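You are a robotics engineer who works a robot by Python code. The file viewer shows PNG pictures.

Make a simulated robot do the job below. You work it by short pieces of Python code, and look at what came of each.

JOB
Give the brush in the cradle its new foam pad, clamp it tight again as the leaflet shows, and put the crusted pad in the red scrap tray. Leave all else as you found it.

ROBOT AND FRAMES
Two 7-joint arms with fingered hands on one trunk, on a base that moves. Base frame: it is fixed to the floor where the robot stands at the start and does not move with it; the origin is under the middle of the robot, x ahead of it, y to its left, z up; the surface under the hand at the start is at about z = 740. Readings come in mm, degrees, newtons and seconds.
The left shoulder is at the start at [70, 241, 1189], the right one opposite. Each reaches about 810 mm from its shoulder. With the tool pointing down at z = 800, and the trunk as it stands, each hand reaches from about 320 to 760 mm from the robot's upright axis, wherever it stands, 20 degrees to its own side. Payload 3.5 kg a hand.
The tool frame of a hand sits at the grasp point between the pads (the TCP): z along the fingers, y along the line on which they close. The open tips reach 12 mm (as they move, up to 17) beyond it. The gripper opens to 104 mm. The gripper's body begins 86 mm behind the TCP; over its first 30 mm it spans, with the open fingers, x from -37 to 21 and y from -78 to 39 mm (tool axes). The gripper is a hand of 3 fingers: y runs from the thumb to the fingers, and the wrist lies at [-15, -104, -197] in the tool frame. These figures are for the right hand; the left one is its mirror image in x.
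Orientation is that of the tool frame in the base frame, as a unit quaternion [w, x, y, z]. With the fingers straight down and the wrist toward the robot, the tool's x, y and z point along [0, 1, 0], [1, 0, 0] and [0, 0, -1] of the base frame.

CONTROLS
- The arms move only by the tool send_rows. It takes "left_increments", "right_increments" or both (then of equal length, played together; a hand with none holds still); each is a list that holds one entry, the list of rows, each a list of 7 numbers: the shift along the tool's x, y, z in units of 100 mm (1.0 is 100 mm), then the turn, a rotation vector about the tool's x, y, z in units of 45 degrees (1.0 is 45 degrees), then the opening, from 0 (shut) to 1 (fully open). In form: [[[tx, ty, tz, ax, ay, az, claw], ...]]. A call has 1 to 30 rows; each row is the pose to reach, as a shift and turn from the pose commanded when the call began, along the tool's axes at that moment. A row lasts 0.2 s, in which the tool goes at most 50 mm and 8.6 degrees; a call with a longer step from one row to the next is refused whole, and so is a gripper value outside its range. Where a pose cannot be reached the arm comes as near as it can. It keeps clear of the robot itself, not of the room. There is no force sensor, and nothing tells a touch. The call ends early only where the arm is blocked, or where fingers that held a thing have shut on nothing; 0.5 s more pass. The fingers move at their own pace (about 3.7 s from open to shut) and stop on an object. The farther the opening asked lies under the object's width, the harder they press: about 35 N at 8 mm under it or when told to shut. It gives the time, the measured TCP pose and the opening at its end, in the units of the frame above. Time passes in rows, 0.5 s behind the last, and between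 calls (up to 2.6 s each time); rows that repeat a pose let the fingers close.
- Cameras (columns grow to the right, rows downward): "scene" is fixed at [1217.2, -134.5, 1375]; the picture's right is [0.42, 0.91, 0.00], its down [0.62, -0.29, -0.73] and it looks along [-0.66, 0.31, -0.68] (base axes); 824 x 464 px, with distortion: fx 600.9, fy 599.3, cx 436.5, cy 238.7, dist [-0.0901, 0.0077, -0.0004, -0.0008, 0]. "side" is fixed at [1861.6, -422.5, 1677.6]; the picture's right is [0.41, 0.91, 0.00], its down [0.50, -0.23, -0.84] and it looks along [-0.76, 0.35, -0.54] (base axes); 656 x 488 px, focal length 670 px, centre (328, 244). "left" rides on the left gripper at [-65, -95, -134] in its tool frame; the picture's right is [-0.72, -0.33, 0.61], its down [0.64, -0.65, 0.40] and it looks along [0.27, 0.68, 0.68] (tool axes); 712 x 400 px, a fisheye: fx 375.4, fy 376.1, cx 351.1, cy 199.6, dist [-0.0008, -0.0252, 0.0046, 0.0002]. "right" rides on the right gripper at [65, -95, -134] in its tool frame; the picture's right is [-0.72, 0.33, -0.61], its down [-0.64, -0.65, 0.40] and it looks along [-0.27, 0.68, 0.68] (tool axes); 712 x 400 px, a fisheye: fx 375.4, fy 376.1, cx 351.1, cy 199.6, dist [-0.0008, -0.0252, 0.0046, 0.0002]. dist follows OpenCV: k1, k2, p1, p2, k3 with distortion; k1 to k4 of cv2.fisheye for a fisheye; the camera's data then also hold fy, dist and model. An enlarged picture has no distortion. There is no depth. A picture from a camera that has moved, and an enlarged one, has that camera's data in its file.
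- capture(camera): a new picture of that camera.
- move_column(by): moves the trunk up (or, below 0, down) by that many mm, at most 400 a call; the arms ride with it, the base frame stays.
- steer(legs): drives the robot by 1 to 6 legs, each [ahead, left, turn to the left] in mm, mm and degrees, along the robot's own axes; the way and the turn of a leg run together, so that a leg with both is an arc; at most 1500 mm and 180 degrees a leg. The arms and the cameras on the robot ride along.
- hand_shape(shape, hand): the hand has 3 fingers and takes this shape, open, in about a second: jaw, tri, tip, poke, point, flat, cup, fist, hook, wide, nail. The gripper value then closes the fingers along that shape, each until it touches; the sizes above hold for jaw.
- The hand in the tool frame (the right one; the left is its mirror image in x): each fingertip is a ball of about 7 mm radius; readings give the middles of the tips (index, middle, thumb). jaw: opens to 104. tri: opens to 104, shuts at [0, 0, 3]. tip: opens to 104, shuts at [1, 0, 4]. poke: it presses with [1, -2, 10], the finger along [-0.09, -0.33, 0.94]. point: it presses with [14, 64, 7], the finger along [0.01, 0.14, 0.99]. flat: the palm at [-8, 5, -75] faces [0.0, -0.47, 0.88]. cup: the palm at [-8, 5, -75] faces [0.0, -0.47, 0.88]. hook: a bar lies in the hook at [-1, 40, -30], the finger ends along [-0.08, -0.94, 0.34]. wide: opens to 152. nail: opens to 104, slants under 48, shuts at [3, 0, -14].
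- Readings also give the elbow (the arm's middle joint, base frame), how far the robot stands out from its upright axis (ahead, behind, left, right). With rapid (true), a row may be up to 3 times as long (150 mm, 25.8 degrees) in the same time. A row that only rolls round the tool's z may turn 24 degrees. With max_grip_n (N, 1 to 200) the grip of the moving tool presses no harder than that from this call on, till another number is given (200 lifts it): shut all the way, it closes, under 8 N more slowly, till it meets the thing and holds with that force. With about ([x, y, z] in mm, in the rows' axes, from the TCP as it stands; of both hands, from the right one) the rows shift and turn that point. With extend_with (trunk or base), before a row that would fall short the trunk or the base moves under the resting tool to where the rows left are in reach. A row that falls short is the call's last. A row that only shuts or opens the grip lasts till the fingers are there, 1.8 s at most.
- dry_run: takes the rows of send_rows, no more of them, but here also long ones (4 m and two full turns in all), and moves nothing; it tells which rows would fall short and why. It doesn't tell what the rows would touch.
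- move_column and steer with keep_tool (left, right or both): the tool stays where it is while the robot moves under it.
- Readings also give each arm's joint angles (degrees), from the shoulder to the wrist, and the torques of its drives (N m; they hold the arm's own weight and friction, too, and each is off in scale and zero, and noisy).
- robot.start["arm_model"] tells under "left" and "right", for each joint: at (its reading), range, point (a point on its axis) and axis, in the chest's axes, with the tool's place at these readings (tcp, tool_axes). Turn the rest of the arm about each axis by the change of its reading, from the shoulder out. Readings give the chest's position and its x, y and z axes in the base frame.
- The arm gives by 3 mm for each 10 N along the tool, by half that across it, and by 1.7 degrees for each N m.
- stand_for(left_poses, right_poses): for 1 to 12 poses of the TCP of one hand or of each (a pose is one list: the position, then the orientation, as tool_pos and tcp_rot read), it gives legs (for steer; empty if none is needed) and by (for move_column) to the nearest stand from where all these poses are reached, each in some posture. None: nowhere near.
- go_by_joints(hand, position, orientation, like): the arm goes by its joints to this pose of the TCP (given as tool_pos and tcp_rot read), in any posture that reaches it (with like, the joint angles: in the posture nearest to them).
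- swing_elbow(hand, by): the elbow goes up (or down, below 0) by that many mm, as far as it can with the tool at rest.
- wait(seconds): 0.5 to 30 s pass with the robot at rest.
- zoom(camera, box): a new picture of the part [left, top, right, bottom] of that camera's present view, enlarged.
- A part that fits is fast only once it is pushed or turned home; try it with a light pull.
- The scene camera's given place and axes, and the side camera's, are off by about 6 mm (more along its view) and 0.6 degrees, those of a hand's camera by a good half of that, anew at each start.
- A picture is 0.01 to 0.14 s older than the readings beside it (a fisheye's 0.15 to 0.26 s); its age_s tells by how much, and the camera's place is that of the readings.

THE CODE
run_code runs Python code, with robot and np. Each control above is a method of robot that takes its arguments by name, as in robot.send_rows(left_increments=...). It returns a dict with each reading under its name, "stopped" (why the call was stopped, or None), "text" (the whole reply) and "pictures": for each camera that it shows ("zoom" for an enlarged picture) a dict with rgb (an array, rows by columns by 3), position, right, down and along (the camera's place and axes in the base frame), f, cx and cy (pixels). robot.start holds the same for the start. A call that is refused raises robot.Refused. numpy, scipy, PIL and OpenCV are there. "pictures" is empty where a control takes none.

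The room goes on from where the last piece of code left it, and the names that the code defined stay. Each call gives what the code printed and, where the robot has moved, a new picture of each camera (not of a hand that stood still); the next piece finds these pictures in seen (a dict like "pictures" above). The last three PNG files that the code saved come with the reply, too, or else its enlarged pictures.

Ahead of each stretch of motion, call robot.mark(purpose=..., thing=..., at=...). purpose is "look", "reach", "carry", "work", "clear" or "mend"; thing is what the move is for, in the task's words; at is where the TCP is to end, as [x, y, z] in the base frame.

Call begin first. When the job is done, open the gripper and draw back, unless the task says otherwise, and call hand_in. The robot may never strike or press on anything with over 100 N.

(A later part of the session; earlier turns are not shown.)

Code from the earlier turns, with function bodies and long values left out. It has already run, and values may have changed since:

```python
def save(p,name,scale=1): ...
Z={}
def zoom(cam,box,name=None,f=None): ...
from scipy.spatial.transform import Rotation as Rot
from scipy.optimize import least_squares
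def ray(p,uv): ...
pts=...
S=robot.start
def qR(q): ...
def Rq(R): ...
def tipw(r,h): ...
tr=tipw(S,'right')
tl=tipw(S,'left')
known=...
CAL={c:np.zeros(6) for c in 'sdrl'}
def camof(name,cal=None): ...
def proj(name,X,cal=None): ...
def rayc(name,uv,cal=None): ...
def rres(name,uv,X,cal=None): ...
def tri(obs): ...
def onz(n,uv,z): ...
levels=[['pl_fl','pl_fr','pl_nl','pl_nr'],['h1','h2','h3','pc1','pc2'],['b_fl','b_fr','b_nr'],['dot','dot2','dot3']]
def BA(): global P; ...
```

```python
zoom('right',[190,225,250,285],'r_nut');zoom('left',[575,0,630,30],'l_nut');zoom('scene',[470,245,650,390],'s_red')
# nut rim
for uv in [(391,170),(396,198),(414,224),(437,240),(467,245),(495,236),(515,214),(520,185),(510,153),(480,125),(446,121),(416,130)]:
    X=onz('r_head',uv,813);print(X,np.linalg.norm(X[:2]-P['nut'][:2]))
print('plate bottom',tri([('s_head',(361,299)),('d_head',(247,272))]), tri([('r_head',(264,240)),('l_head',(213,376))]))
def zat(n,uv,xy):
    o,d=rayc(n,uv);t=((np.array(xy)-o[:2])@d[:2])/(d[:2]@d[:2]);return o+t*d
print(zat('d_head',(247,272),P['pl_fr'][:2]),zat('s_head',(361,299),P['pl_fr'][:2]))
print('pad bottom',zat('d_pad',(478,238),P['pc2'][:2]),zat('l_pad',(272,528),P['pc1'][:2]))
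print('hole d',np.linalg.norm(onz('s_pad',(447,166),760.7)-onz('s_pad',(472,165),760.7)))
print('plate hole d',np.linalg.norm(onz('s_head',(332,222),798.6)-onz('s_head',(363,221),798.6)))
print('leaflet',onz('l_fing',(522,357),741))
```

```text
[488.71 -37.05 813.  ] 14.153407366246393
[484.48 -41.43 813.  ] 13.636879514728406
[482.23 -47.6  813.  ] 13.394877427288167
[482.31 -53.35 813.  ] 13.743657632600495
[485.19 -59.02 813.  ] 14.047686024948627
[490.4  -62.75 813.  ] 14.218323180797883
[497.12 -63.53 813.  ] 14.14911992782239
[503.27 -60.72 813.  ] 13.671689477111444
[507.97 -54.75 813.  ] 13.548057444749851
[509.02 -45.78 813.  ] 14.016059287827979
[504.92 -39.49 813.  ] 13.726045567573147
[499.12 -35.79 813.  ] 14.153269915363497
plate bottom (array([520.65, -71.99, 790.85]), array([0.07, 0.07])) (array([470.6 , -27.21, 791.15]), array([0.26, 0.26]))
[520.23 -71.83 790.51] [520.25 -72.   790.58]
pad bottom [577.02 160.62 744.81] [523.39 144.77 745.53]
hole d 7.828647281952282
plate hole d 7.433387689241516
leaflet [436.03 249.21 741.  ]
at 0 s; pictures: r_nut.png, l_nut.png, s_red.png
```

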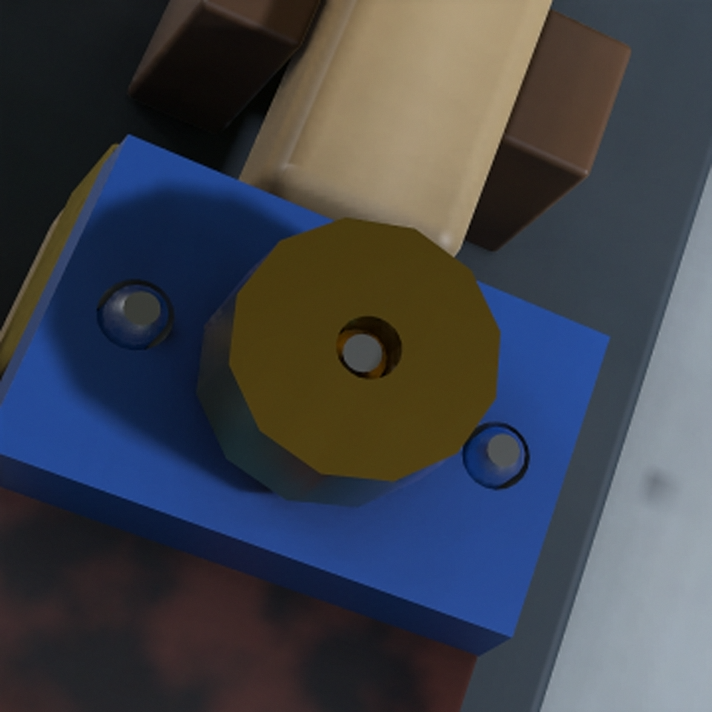

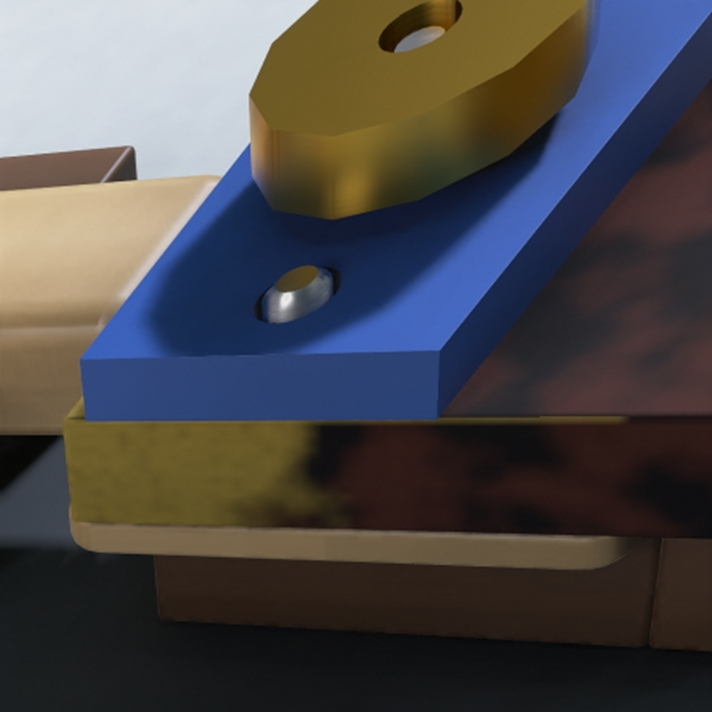

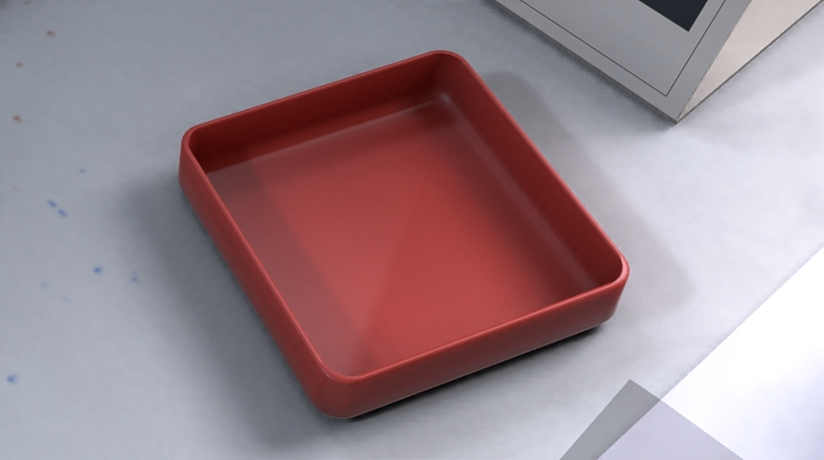

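```python
X=onz('l_nut',(333,135),813);print('nut vertex',X,zat('l_nut',(332,220),X[:2]))
print('pin top',tri([('r_nut',(142,308)),('l_nut',(296,279))]),'stud top',tri([('r_nut',(362,353)),('l_nut',(420,41))]))
print('pad bot',zat('l_nut',(440,535),P['pl_nl'][:2]))
for uv in [(186,130),(445,48),(632,272),(342,383)]: print('red',onz('s_red',uv,771))
print(onz('s_red',(338,418),741),'leaflet corner',onz('s_red',(675,124),741))
zoom('scene',[440,0,780,290],'s_leaf');zoom('side',[320,100,520,300],'d_leaf')
AM=S['arm_model']
def fk(h,q,full=False):
    m=AM[h];R=np.eye(3);t=np.zeros(3);pp=[]
    for i in range(7):
        a=np.array(m['axis'][i]);a/=np.linalg.norm(a);p=np.array(m['point'][i])
        pp.append(R@p+t)
        Ri=Rot.from_rotvec(a*np.radians(q[i]-m['at'][i])).as_matrix()
        t=R@(p-Ri@p)+t;R=R@Ri
    out=(R@np.array(m['tcp'])+t,R@np.array(m['tool_axes']).T)
    return out+(np.array(pp),) if full else out
def Rdown(yaw):
    a=np.radians(yaw);y=np.array([np.cos(a),np.sin(a),0]);z=np.array([0,0,-1.]);return np.array([np.cross(y,z),y,z]).T
def ik(h,p,R,q0,r=None):
    r=r or S;C=np.array(r['chest axes']).T;c=np.array(r['chest position'])
    pl=C.T@(np.array(p)-c);Rl=C.T@R;rg=np.array(AM[h]['range'])
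    def f(q):
        t,Q=fk(h,q);return np.concatenate([t-pl,300*Rot.from_matrix(Q@Rl.T).as_rotvec(),.01*(q-q0)])
    s=least_squares(f,np.clip(q0,rg[:,0]+1.1,rg[:,1]-1.1),bounds=(rg[:,0]+1,rg[:,1]-1))
    return s.x,np.linalg.norm(s.fun[:6]),fk(h,s.x,True)[2]@C.T+c
for h in ['right','left']:
  for sg in (1,-1):
    q=np.array(S[h+'_joint angles'])
    for yaw in range(0,sg*260,sg*20):
        q,e,pp=ik(h,[495.5,-49.5,810],Rdown(yaw),q);print(h,yaw,q.round(),round(e,1),pp[3].round(),pp[5].round())
        if e>5:break
```

```text
nut vertex [492.15 -35.98 813.  ] [492.2  -35.93 802.74]
pin top (array([490.39, -30.15, 801.03]), array([0.18, 0.18])) stud top (array([495.46, -49.31, 811.32]), array([0.18, 0.18]))
pad bot [470.41 -27.51 773.81]
red [769.79 152.2  771.  ]
red [774.92 280.84 771.  ]
red [909.72 278.34 771.  ]
red [906.02 145.1  771.  ]
[903.61 149.33 741.  ] leaflet corner [835.68 369.57 741.  ]
right 0 [ 31.   7. -43. 102.  -5. -87.  43.] 0.0 [ 206. -256.  920.] [ 391.  -65. 1007.]
right 20 [ 33.  13. -43. 103.  11. -79.  27.] 0.0 [ 215. -292.  929.] [ 403.  -99. 1007.]
right 40 [ 37.  18. -43. 101.  29. -71.   7.] 0.0 [ 229. -317.  943.] [ 425. -128. 1007.]
right 60 [ 41.  20. -44.  94.  48. -69. -17.] 0.0 [ 246. -326.  959.] [ 456. -147. 1007.]
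right 80 [ 46.  18. -44.  84.  62. -73. -42.] 0.0 [ 267. -317.  973.] [ 492. -155. 1007.]
right 100 [ 52.  15. -45.  72.  72. -82. -65.] 0.0 [ 291. -297.  991.] [ 529. -150. 1007.]
right 120 [ 59.   9. -47.  58.  77. -91. -86.] 0.0 [ 315. -267. 1015.] [ 561. -132. 1007.]
right 140 [  66.    1.  -52.   41.   77.  -99. -108.] 0.0 [ 335. -225. 1045.] [ 585. -105. 1007.]
right 160 [  76.  -12.  -57.   11.   74. -103. -138.] 1.7 [ 344. -153. 1095.] [ 597.  -72. 1008.]
right 180 [  77.  -15.  -65.   11.   72. -108. -153.] 11.9 [ 339. -136. 1098.] [ 587.  -40. 1013.]
right 0 [ 31.   7. -43. 102.  -5. -87.  43.] 0.0 [ 206. -256.  920.] [ 391.  -65. 1007.]
right -20 [ 31.  -1. -43.  97. -18. -96.  58.] 0.0 [ 206. -218.  920.] [ 392.  -28. 1007.]
right -40 [  32.   -8.  -41.   89.  -27. -104.   72.] 0.0 [ 212. -180.  929.] [ 406.    6. 1007.]
right -60 [  36.  -15.  -37.   78.  -34. -111.   87.] 0.0 [ 223. -145.  947.] [ 430.   33. 1007.]
right -80 [  40.  -22.  -29.   64.  -38. -114.  103.] 8.8 [ 237. -115.  971.] [ 464.   47. 1002.]
left 0 [ 31. -13. -42.  87. -19. -85.  42.] 0.0 [201. 156. 930.] [ 391.  -34. 1007.]
left 20 [ 32. -19. -41.  79. -31. -92.  59.] 0.0 [201. 123. 943.] [ 392.  -71. 1007.]
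left 40 [  40.  -22.  -46.   67.  -29. -102.   83.] 0.0 [229. 108. 969.] [ 406. -105. 1007.]
left 60 [  56.  -22.  -63.   50.    0. -110.  114.] 0.0 [ 280.  104. 1021.] [ 430. -132. 1007.]
left 80 [  73.  -22.  -90.   41.   46. -107.  143.] 15.8 [ 313.  101. 1077.] [ 453. -133. 1012.]
left 0 [ 31. -13. -42.  87. -19. -85.  42.] 0.0 [201. 156. 930.] [ 391.  -34. 1007.]
left -20 [ 33.  -6. -42.  91.  -3. -79.  25.] 0.0 [213. 190. 928.] [ 402.    0. 1007.]
left -40 [ 36.  -1. -42.  90.  16. -74.   6.] 0.0 [231. 217. 934.] [ 425.   29. 1007.]
left -60 [ 41.   2. -42.  84.  34. -72. -16.] 0.0 [252. 230. 948.] [ 456.   48. 1007.]
left -80 [ 46.   1. -41.  75.  49. -75. -40.] 0.0 [274. 227. 967.] [ 492.   56. 1007.]
left -100 [ 53.  -2. -41.  61.  59. -81. -63.] 0.0 [298. 208. 993.] [ 528.   51. 1007.]
left -120 [ 62.  -9. -42.  41.  65. -88. -87.] 0.0 [ 321.  175. 1033.] [ 561.   33. 1007.]
left -140 [  74.  -20.  -43.   11.   67.  -91. -116.] 9.8 [ 332.  121. 1097.] [ 575.   11. 1011.]
at 0 s; pictures: s_leaf.png, d_leaf.png
```

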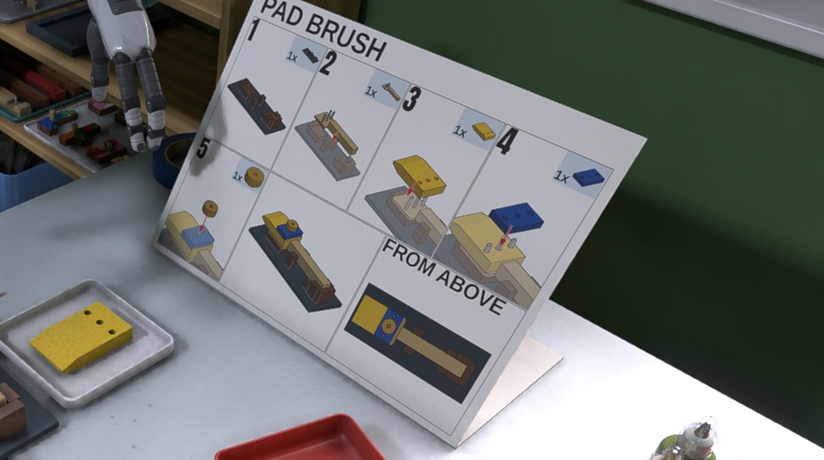

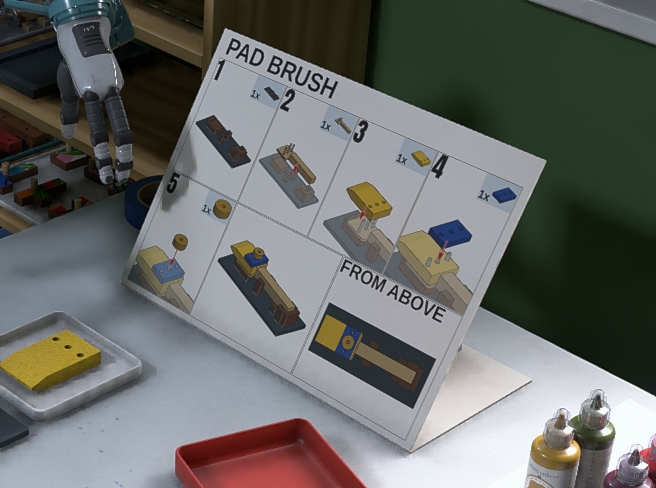

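```python
CMD={h:[np.array(S[h+'_tool_pos'],float),Rdown(0),104.] for h in ('left','right')}
LAST=S
def yawof(R): return np.degrees(np.arctan2(R[1,1],R[0,1]))
def show(r,hs):
    for h in hs:
        R=qR(r[h+'_tcp_rot'])
        print(h,'t',r['t'],'pos',r[h+'_tool_pos'],'cmd',CMD[h][0],'yaw %.1f'%yawof(R),'z',R[:,2].round(3).tolist(),'gap',r[h+'_finger_gap'],'tips',r[h+'_fingertips'],'\n   q',r[h+'_joint angles'],'tq',r[h+'_joint torques'],'chest',r['chest position'],'stop',r['stopped'])
def torows(h,poses):
    p0,R0,_=CMD[h]
    return [[*(R0.T@(p-p0)/100).tolist(),*(np.degrees(Rot.from_matrix(R0.T@R).as_rotvec())/45).tolist(),float(np.clip(g/104,0,1))] for p,R,g in poses]
def play(quiet=False,**kw):
    global LAST
    H={h:kw.pop(h) for h in ('left','right') if h in kw};n=max(len(v) for v in H.values())
    for h in H: H[h]=H[h]+[H[h][-1]]*(n-len(H[h]))
    for i in range(0,n,30):
        r=robot.send_rows(**{h+'_increments':[torows(h,H[h][i:i+30])] for h in H},**kw);LAST=r
        for h in H: CMD[h]=list(H[h][i:i+30][-1])
        if r['stopped']: print(r['text']);break
    if not quiet: show(r,H)
    return r
from scipy.interpolate import PchipInterpolator
from scipy.spatial.transform import Slerp
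def path(h,wps,v=35,w=7.5,start=None):
    """wps: (pos, yaw or R, gap); smooth path from the commanded pose"""
    W=[start or CMD[h]]
    for p,R,g in wps:
        W.append([W[-1][0] if p is None else np.array(p,float),W[-1][1] if R is None else (Rdown(R) if np.isscalar(R) else R),W[-1][2] if g is None else g])
    d=[max(np.linalg.norm(b[0]-a[0])/v,np.degrees(Rot.from_matrix(a[1].T@b[1]).magnitude())/w,.5) for a,b in zip(W,W[1:])]
    s=np.r_[0,np.cumsum(d)];pi=PchipInterpolator(s,[a[0] for a in W]);sl=Slerp(s,Rot.from_matrix([a[1] for a in W]))
    n=int(np.ceil(s[-1]))+(2 if s[-1]>2 else 0)
    while True:
        vel=np.ones(n)
        if n>=5: vel[0]=vel[-1]=.35;vel[1]=vel[-2]=.75
        u=np.minimum(np.cumsum(vel)/vel.sum()*s[-1],s[-1])
        out=[(pi(x),sl(x).as_matrix(),float(np.interp(x,s,[a[2] for a in W]))) for x in u]
        pp=np.array([W[0][0]]+[o[0] for o in out])
        if np.linalg.norm(np.diff(pp,axis=0),axis=1).max()<48: return out
        n+=1
def go(h,wps,v=35,w=7.5,**kw): return play(**{h:path(h,wps,v,w)},**kw)
def grip(h,g,n=1,**kw): return play(**{h:[(CMD[h][0],CMD[h][1],g)]*n},**kw)
def dry(h,poses):
    r=robot.dry_run(**{h+'_increments':[torows(h,[(np.array(p,float),Rdown(R) if np.isscalar(R) else R,g) for p,R,g in poses])]});print(r['text'])
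NUT=np.array([495.5,-49.4])
dry('right',[([*NUT,860],-45,44),([*NUT,817],-45,44),([*NUT,817],0,44),([*NUT,817],45,44),([*NUT,817],90,44),([*NUT,817],135,44)])
dry('left',[([840,215,860],-10,44),([840,215,765],-10,44)])
robot.mark(purpose='reach',thing='clamp nut of the brush',at=[*NUT,817])
r=go('right',[([*NUT,850],-45,42)])
zoom('right',[230,170,390,330],'r_a1')
```

```text
every row is in reach
right fingertips at the last pose, as now bent (base frame): [[449.0, -13.0, 814.0], [460.0, 0.0, 813.0], [536.0, -92.0, 815.0]]
left hand would fall short: row 1, 2 (row 1: the arm is stretched; short by 100.0 mm and 2.0 degrees; the last pose is in reach with the trunk moved by -250.0 mm; with extend_with the robot looks for a place from which the rows are in reach)
left fingertips at the last pose, as now bent (base frame): [[896.0, 199.0, 762.0], [900.0, 216.0, 761.0], [782.0, 225.0, 763.0]]
right t 2.1 pos [495.0, -49.6, 849.7] cmd [495.5 -49.4 850. ] yaw -45.0 z [0.0, 0.0, -1.0] gap 40.2 tips [[6.5, 25.7, 3.7], [-11.2, 27.3, 4.4], [0.4, -25.5, 2.5]] 
   q [39.4, -6.4, -45.4, 91.0, -21.4, -115.1, 78.4] tq [10.51, -3.57, 1.69, 3.17, -0.4, 0.28, -0.02] chest [49.8, -0.3, 1192.3] stop None
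at 2 s; pictures: scene, right, side, r_a1.png
```

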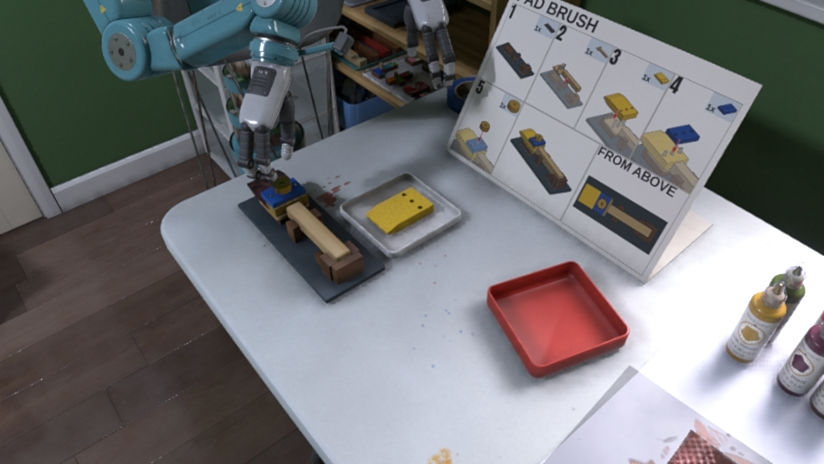

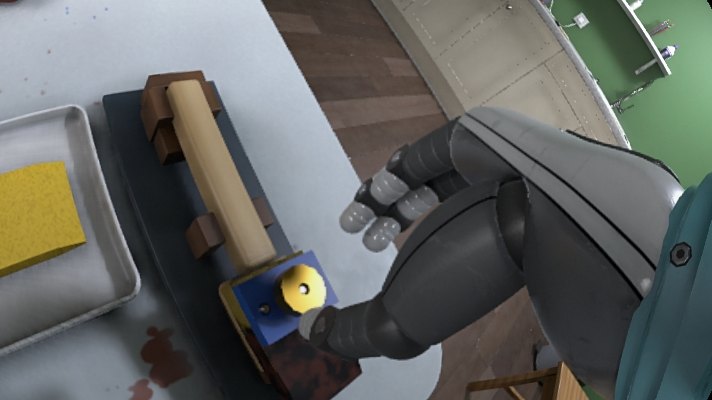

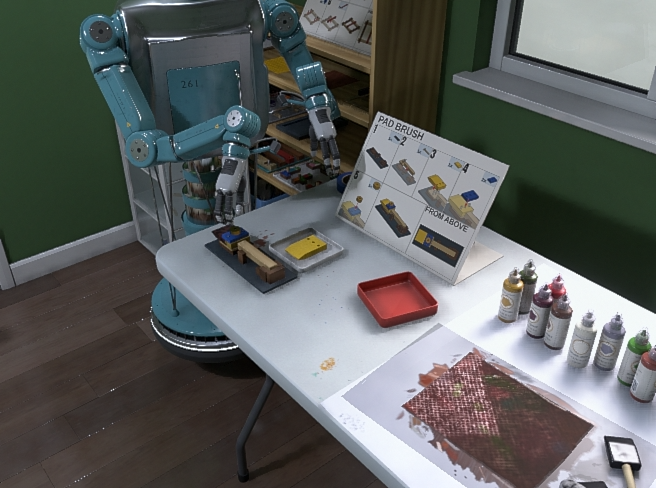

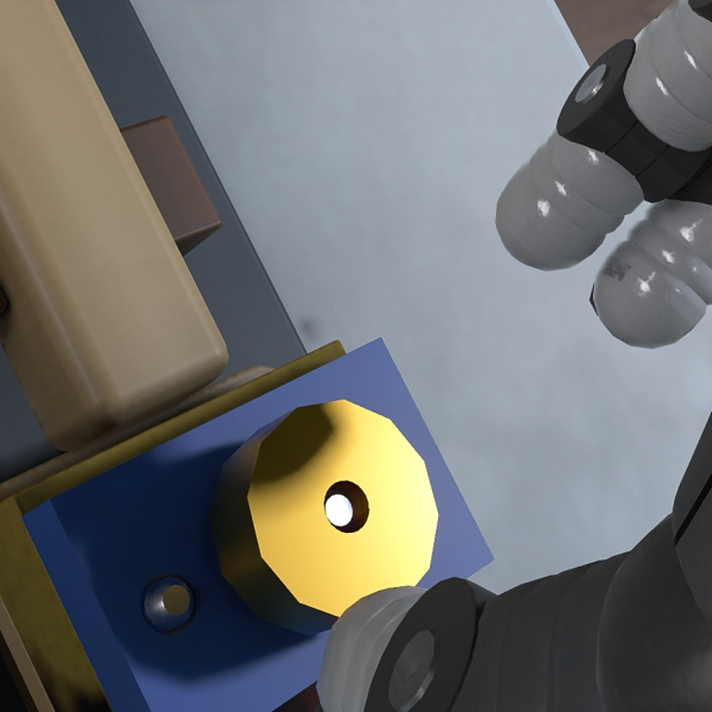

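```python
new={'nut':(347,506),'pl_fl':(49,500),'pl_fr':(381,337),'pl_nr':(494,559),'dot':(309,326)}
for k,uv in new.items(): print(k,proj('r_a1',P[k]),rres('r_a1',uv,P[k]));pts[k].append(('r_a1',uv))
tr=tipw(r,'right')
for n,uv,X in [('r_a1',(549,219),tr[0]),('r_a1',(648,294),tr[1]),('r_a1',(385,662),tr[2])]: print(proj(n,X),rres(n,uv,X))
known+=[('r_a1',(549,219),tr[0]),('r_a1',(648,294),tr[1])]
known=[k for k in known if k[0]!='r_thumb' and k[1]!=(488,628)]
BA()
import cv2
def over(name,Xs,rad=0,out=None):
    im=np.ascontiguousarray(Z[name]['rgb']).copy();o,R,p=camof(name)
    for X in Xs:
        u=proj(name,X);c=(int(round(u[0])),int(round(u[1])));cv2.drawMarker(im,c,(0,255,0),cv2.MARKER_CROSS,8,1)
        if rad: cv2.circle(im,c,int(rad*p['f']/((np.array(X)-o)@R[:,2])),(0,255,0),1)
    save(im,(out or name)+'.png')
zoom('scene',[230,130,330,205],'s_a1');over('s_a1',tr,7);zoom('side',[190,190,270,250],'d_a1');over('d_a1',tr,7)
```

```text
nut [351.91 500.55] [ 0.51 -0.6   0.47]
pl_fl [ 56.55 492.47] [ 0.68 -0.88  0.51]
pl_fr [384.21 333.78] [ 0.35 -0.42  0.4 ]
pl_nr [496.82 554.24] [ 0.55 -0.43  0.38]
dot [314.34 324.91] [-0.03 -0.84  0.56]
[541.5  238.27] [-1.93  0.79 -1.43]
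[642.77 318.07] [-2.64  0.72 -1.45]
[425.22 626.49] [ 2.18 -3.91  2.65]
{'s': array([-3.93,  3.16,  3.57, -1.07,  0.6 , -0.41]), 'd': array([ 2.96, -4.02, -1.29, -0.17, -0.04, -0.33]), 'r': array([ 0.22,  2.06,  2.84,  0.12, -0.44,  0.06]), 'l': array([  1.62,   0.52, -10.03,  -0.38,  -0.04,   0.32])}
nut [495.19 -49.04 812.03] [0.12 0.16 0.15 0.1  0.19]
pl_fl [505.   -17.29 797.67] [0.17 0.21 0.58 0.1  0.37]
pl_fr [520.07 -71.15 797.7 ] [0.12 0.1  0.22 0.07]
pl_nl [470.42 -26.84 797.58] [0.09 0.24 0.12 0.16]
pl_nr [485.39 -80.75 797.85] [0.12 0.1  0.21 0.1  0.17]
tip_l [420.04 -40.59 781.65] [0.4  0.47 0.71 0.31]
tip_r [435.73 -94.46 782.54] [0.13 0.36 0.15 0.18]
h1 [536.21 128.29 760.02] [0.12 0.08 0.04 0.1 ]
h2 [555.42 133.8  760.04] [0.07 0.03 0.04 0.01]
h3 [574.65 139.36 760.  ] [0.15 0.12 0.1  0.14]
pc1 [522.85 146.15 759.9 ] [0.35 0.21 0.07 0.21]
pc2 [576.39 161.58 759.88] [0.16 0.29 0.51 0.23]
pt1 [548.32  59.03 753.38] [0.11 0.26 0.22 0.11]
pt2 [601.6   74.16 753.36] [0.35 0.2  0.54 0.2 ]
b_fl [659.41  47.53 748.85] [0.14 0.32 0.32 0.33]
b_fr [686.2  -46.71 748.99] [0.07 0.35 0.22]
b_nr [ 437.23 -116.48  749.  ] [0.13 0.41 0.2  0.18]
dot [538.2  -98.39 740.08] [0.13 0.27 0.44 0.59]
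dot2 [425.6   52.63 740.56] [0.19 0.13 0.09]
dot3 [448.32  62.48 740.51] [0.22 0.13 0.04 0.33]
[0.67 0.74 0.81 0.8  0.92 0.73 0.89 1.61 0.99 0.34 0.54 0.94 0.56 0.38 0.36 2.34 2.97]
at 2 s; pictures: s_a1.png, d_a1.png
```

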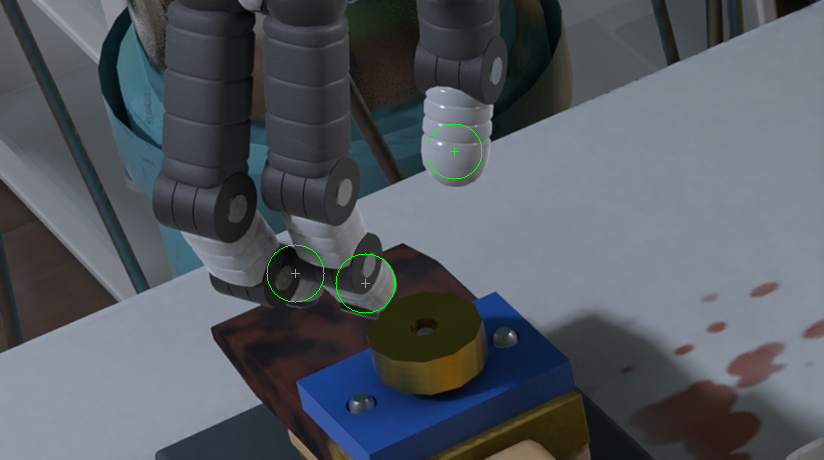

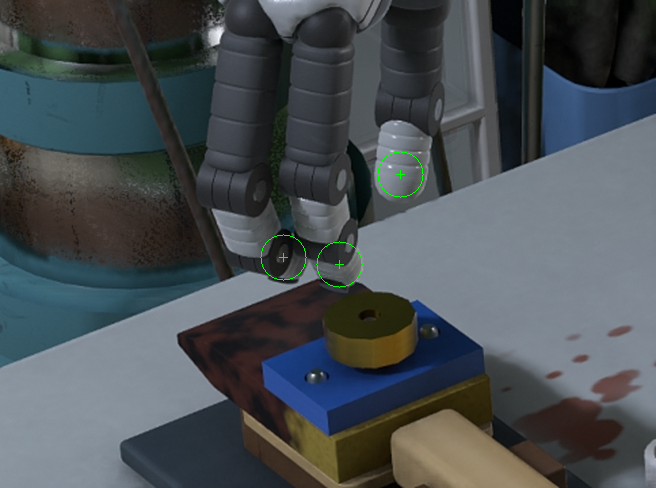

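```python
NUT=np.array([495.4,-49.0])
OFF=np.array([-1.0,0,0])
def npose(yaw,z): return np.array([*NUT,z])-Rdown(yaw)@OFF
robot.mark(purpose='reach',thing='clamp nut of the brush',at=npose(-45,812.8).tolist())
pp=path('right',[(npose(-45,812.8),-45,42)],v=15)
r=play(right=pp+[(pp[-1][0],pp[-1][1],18)],max_grip_n=28)
zoom('scene',[232,150,332,225],'s_a2');zoom('right',[260,180,420,340],'r_a2');zoom('left',[565,0,645,40],'l_a2')
```

```text
right t 4.7 pos [494.3, -47.6, 813.1] cmd [496.11 -48.29 812.8 ] yaw -44.7 z [0.001, 0.003, -1.0] gap 22.3 tips [[5.8, 17.6, 2.9], [-11.2, 19.1, 2.9], [0.2, -15.1, 2.3]] 
   q [41.6, -2.0, -52.7, 86.7, -12.8, -111.2, 87.9] tq [10.18, -2.38, 3.27, 2.93, -0.57, -0.32, -0.01] chest [49.6, -0.0, 1192.8] stop None
at 5 s; pictures: scene, right, side, s_a2.png, r_a2.png, l_a2.png
```

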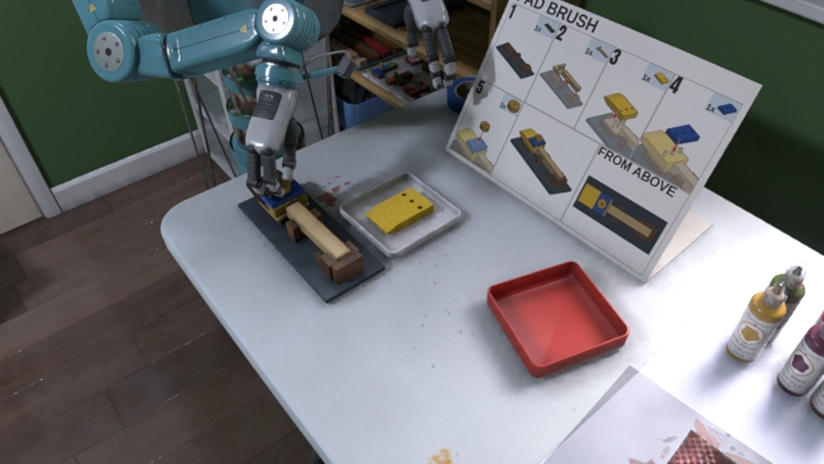

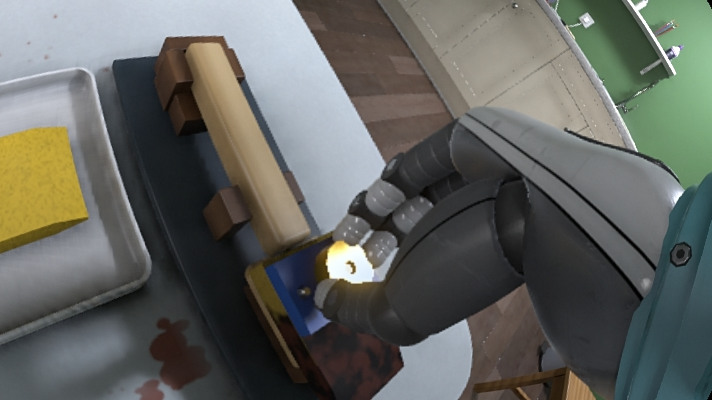

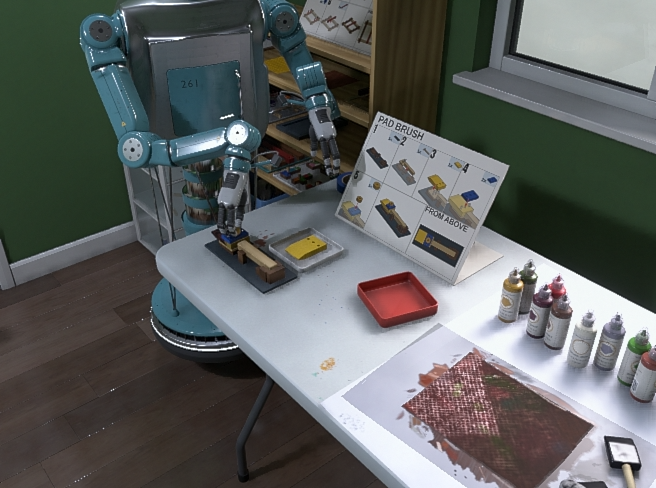

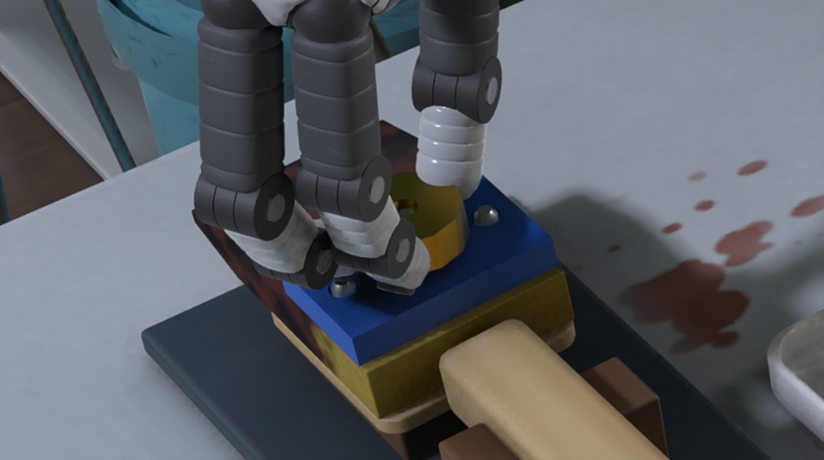

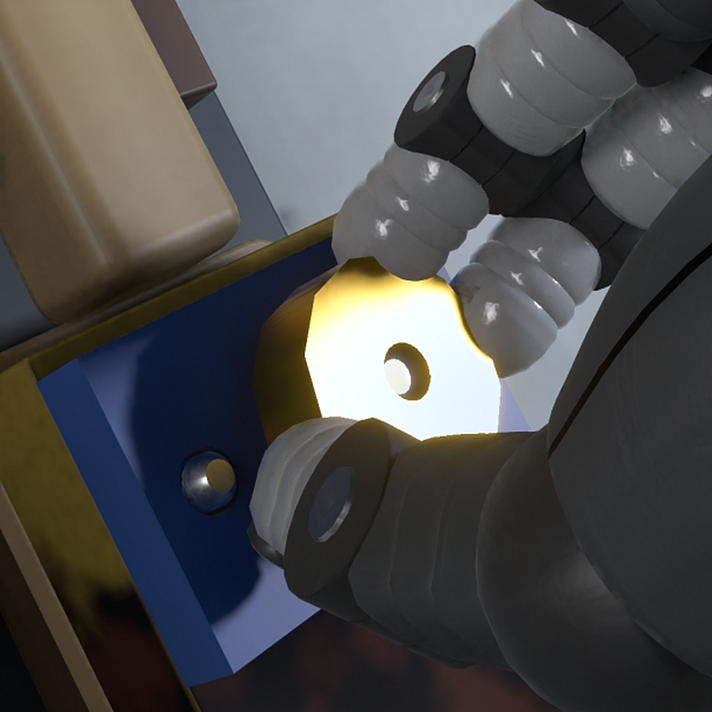

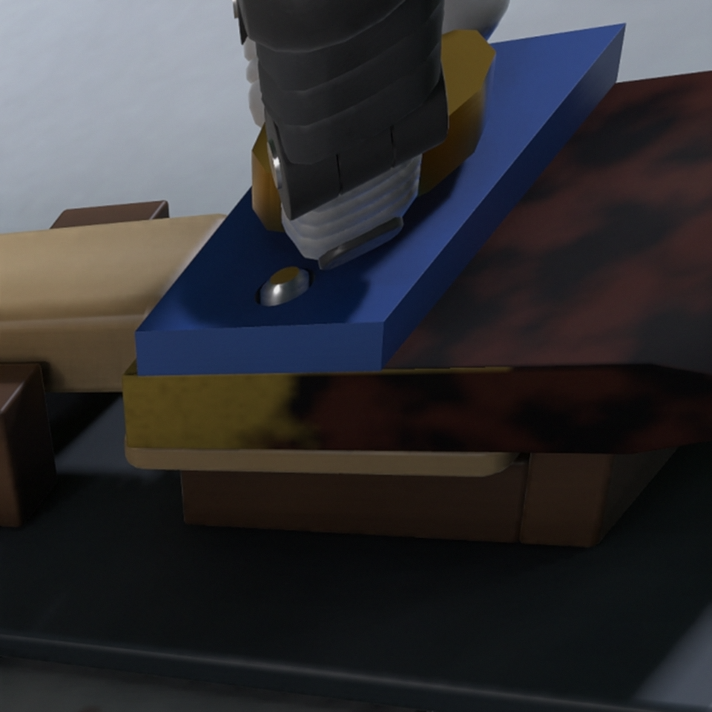

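```python
def intool(r,h,X): return qR(r[h+'_tcp_rot']).T@(np.array(X)-np.array(r[h+'_tool_pos']))
X,e=tri([('s_a2',(405,206)),('r_a2',(407,371))]);print(X,e,intool(r,'right',X))
print(tri([('s_a2',(553,237)),('r_a2',(76,358)),('l_a2',(137,332))]),P['pl_fl'])
print(tri([('r_a2',(232,673)),('l_a2',(383,322))]),P['pl_nl'])
print(onz('l_a2',(626,23),797.8),P['pl_nr'])
print(onz('s_a2',(141,333),749),P['b_nr'])
```

```text
[496.05 -50.86 812.76] [0.07 0.07] [-1.08  3.54  0.34]
(array([505.49, -18.66, 799.43]), array([0.14, 0.17, 0.06])) [505.   -17.29 797.67]
(array([470.92, -28.08, 800.18]), array([0.13, 0.13])) [470.42 -26.84 797.58]
[486.91 -82.56 797.8 ] [485.39 -80.75 797.85]
[ 437.72 -116.41  749.  ] [ 437.23 -116.48  749.  ]
at 5 s; pictures: none, as the robot has not moved
```

```python
OFF=np.array([-1.1,3.5,0]);NUT=np.array([495.6,-49.0])
def turn(y0,y1,z0,z1,g0,g1=None,w=12):
    g1=g0 if g1 is None else g1
    n=int(np.ceil(abs(y1-y0)/w))+2;vel=np.ones(n)
    if n>=5: vel[0]=vel[-1]=.35;vel[1]=vel[-2]=.75
    u=np.cumsum(vel)/vel.sum()
    return [(npose(y0+(y1-y0)*s,z0+(z1-z0)*s),Rdown(y0+(y1-y0)*s),g0+(g1-g0)*s) for s in u]
robot.mark(purpose='work',thing='clamp nut of the brush (unscrew)',at=npose(-15,812.8).tolist())
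r=play(right=turn(-45,-15,812.6,812.8,18,w=7))
zoom('scene',[232,150,332,225],'s_a3');zoom('right',[260,180,420,340],'r_a3');zoom('left',[565,0,645,40],'l_a3')
```

```text
right t 6.7 pos [492.8, -46.7, 812.6] cmd [492.5  -47.03 812.8 ] yaw -15.0 z [-0.0, -0.003, -1.0] gap 22.3 tips [[5.3, 17.9, 3.5], [-11.1, 18.0, 3.3], [1.3, -15.9, 1.8]] 
   q [40.3, 9.3, -55.9, 99.6, -2.9, -97.3, 68.0] tq [8.56, -2.38, 3.25, 2.65, -0.08, -0.03, 0.0] chest [49.8, -0.2, 1192.7] stop None
at 7 s; pictures: scene, right, side, s_a3.png, r_a3.png, l_a3.png
```

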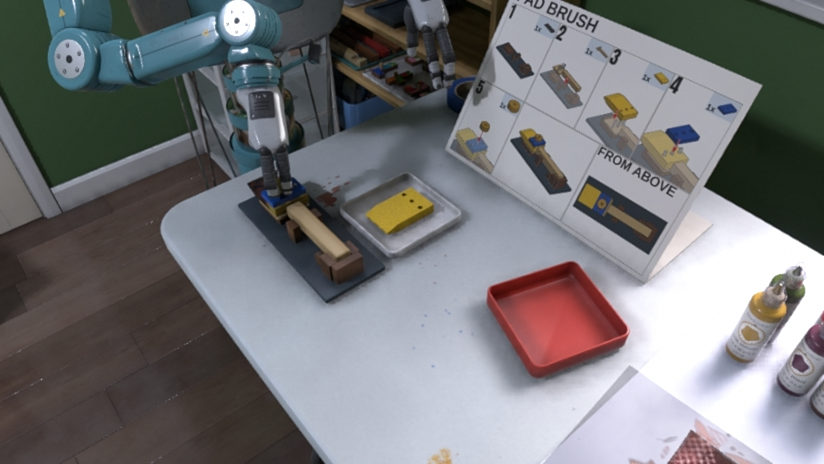

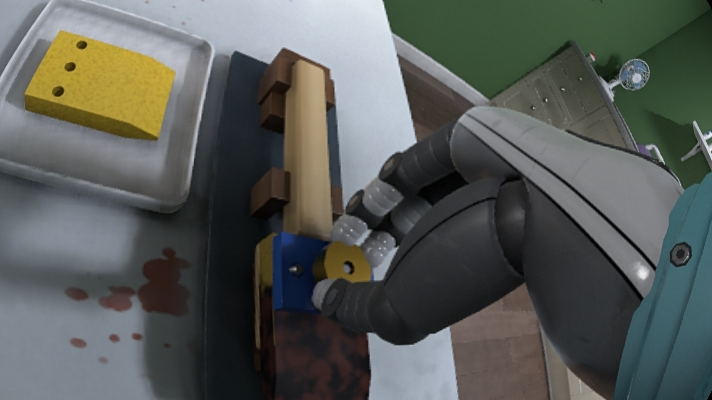

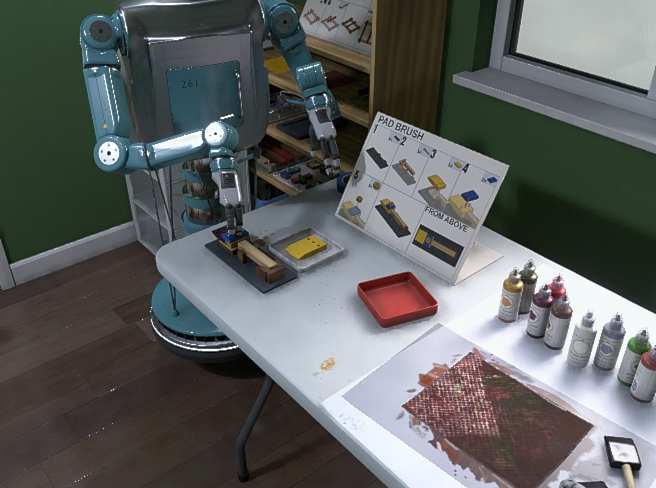

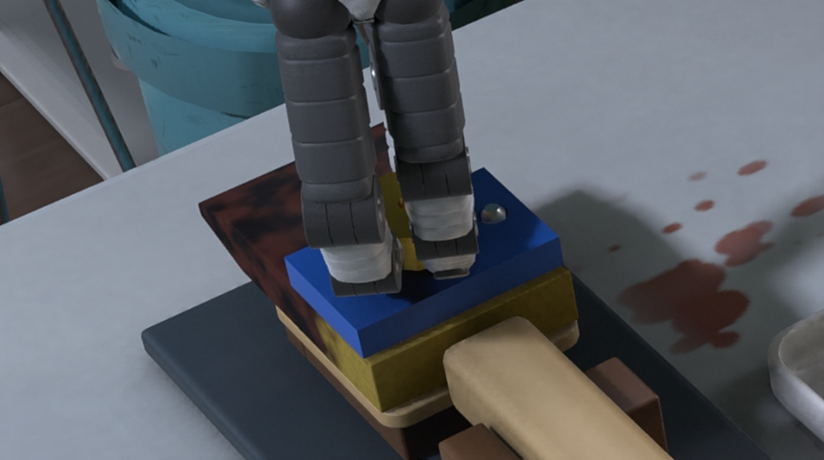

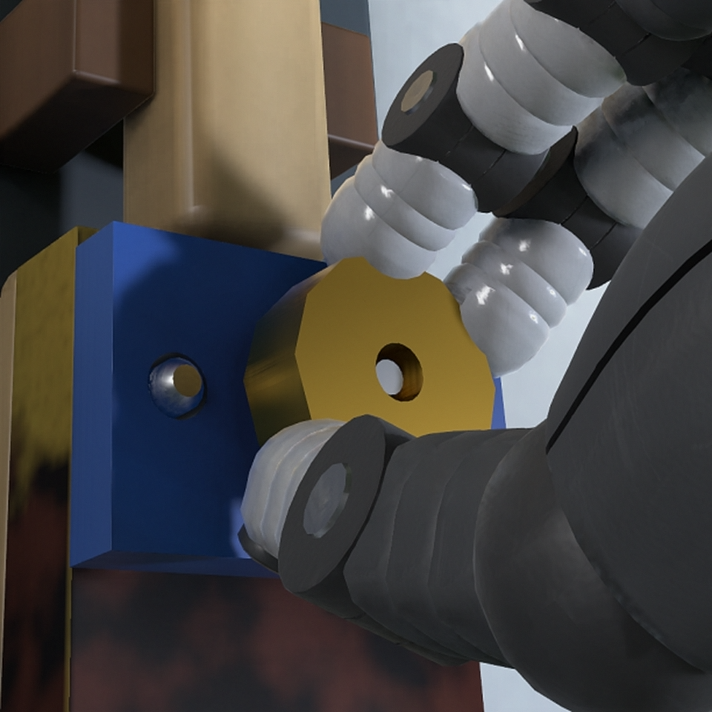

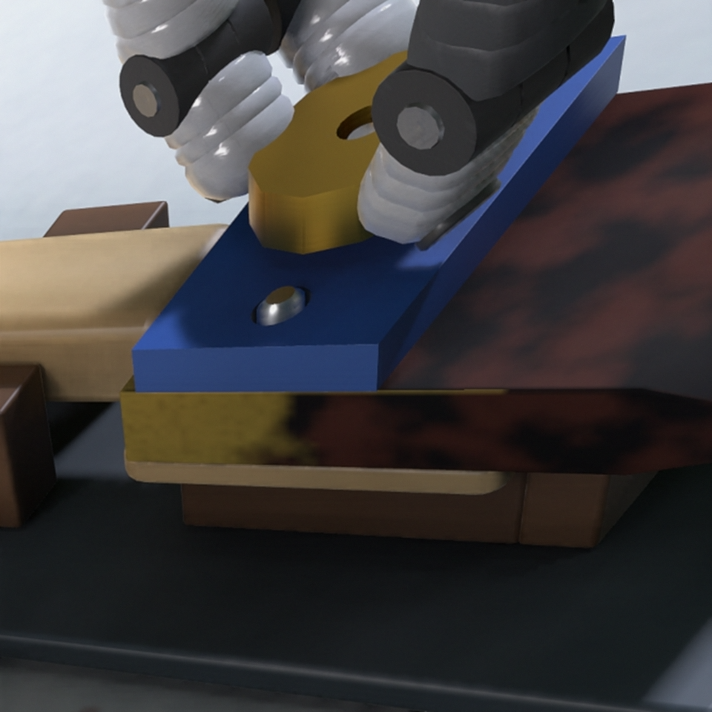

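```python
robot.mark(purpose='work',thing='clamp nut of the brush (unscrew)',at=npose(135,813.8).tolist())
r=play(right=turn(-15,135,812.8,813.8,18,w=11))
zoom('scene',[232,150,332,225],'s_a4');zoom('right',[260,180,420,340],'r_a4');zoom('left',[565,0,645,40],'l_a4')
```

```text
right t 10.1 pos [496.6, -52.7, 813.2] cmd [497.3  -52.25 813.8 ] yaw 134.8 z [-0.001, 0.008, -1.0] gap 22.7 tips [[7.5, 17.0, 3.1], [-11.1, 18.0, 3.3], [1.3, -15.9, 1.8]] 
   q [69.7, 7.8, -66.6, 46.8, 93.8, -90.8, -101.7] tq [15.14, -1.0, 5.28, 1.75, 0.32, 0.31, -0.07] chest [49.5, -0.2, 1192.3] stop None
at 10 s; pictures: scene, right, side, s_a4.png, r_a4.png, l_a4.png
```

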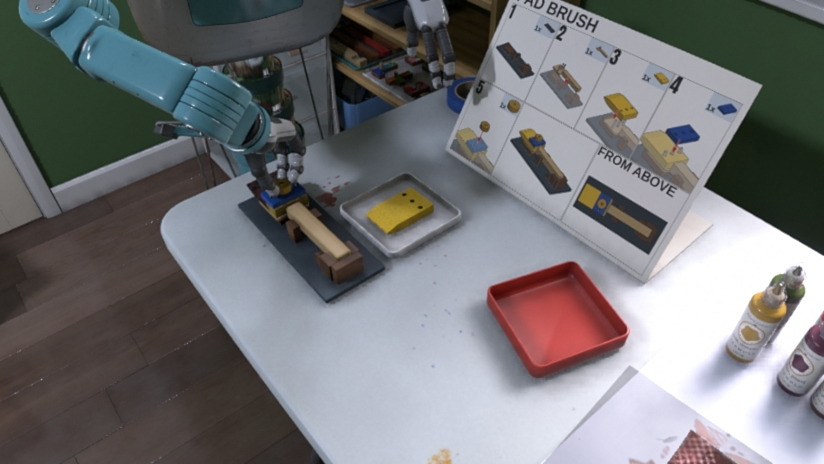

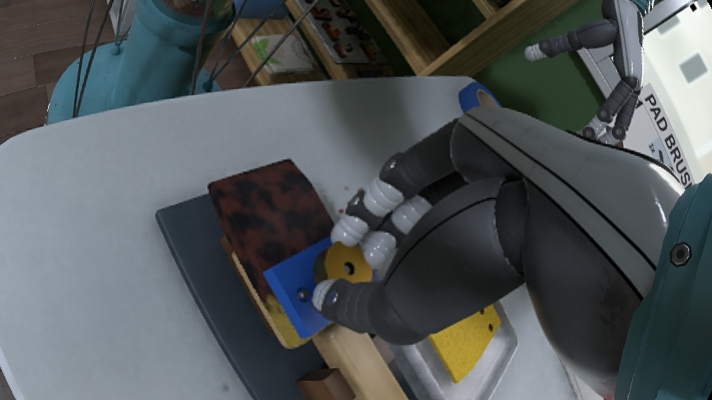

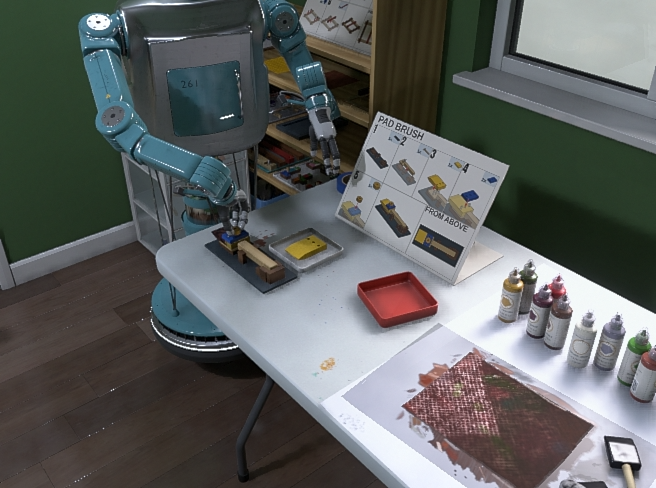

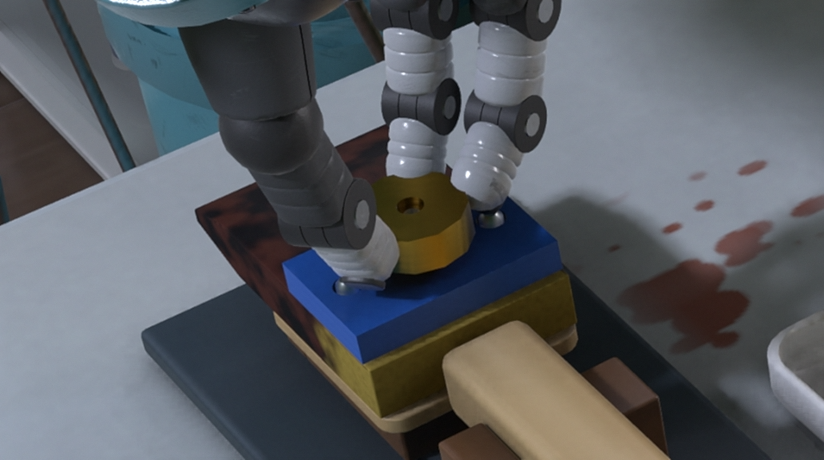

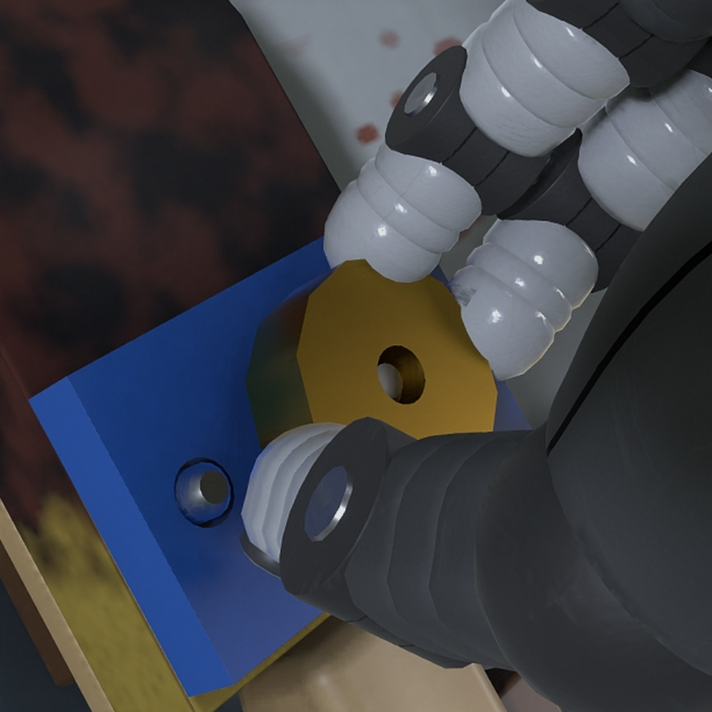

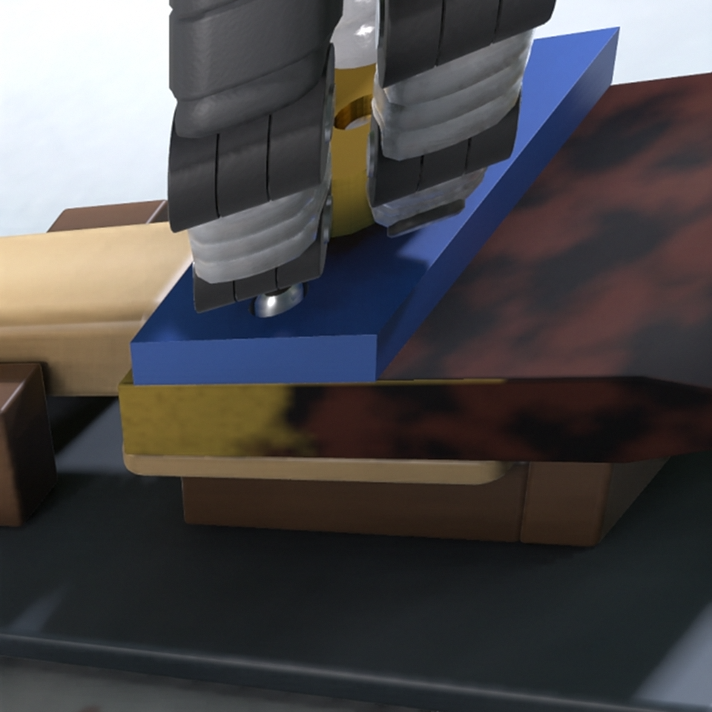

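```python
zoom('right',[130,140,400,400],'r_a4b');print(proj('r_a4b',P['b_nr']),proj('r_a4b',P['dot']),proj('r_a4',P['dot2']))
zoom('right',[410,290,530,400],'r_a4c');print([(k,proj('r_a4c',P[k])) for k in ['h1','h2','h3','pc2','pt2']])
X,e=tri([('s_a4',(410.5,205)),('r_a4',(401.5,374.5))]);print(X,e,intool(r,'right',X))
```

```text
[150.36 178.21] [281.22 603.99] [452.3   67.84]
[('h1', array([305.77,  73.11])), ('h2', array([360.61, 170.13])), ('h3', array([416.11, 268.57])), ('pc2', array([472.77, 246.21])), ('pt2', array([253.8 , 566.78]))]
[496.94 -49.04 814.14] [0.91 0.91] [-2.83  2.36 -0.91]
at 10 s; pictures: r_a4b.png, r_a4c.png
```

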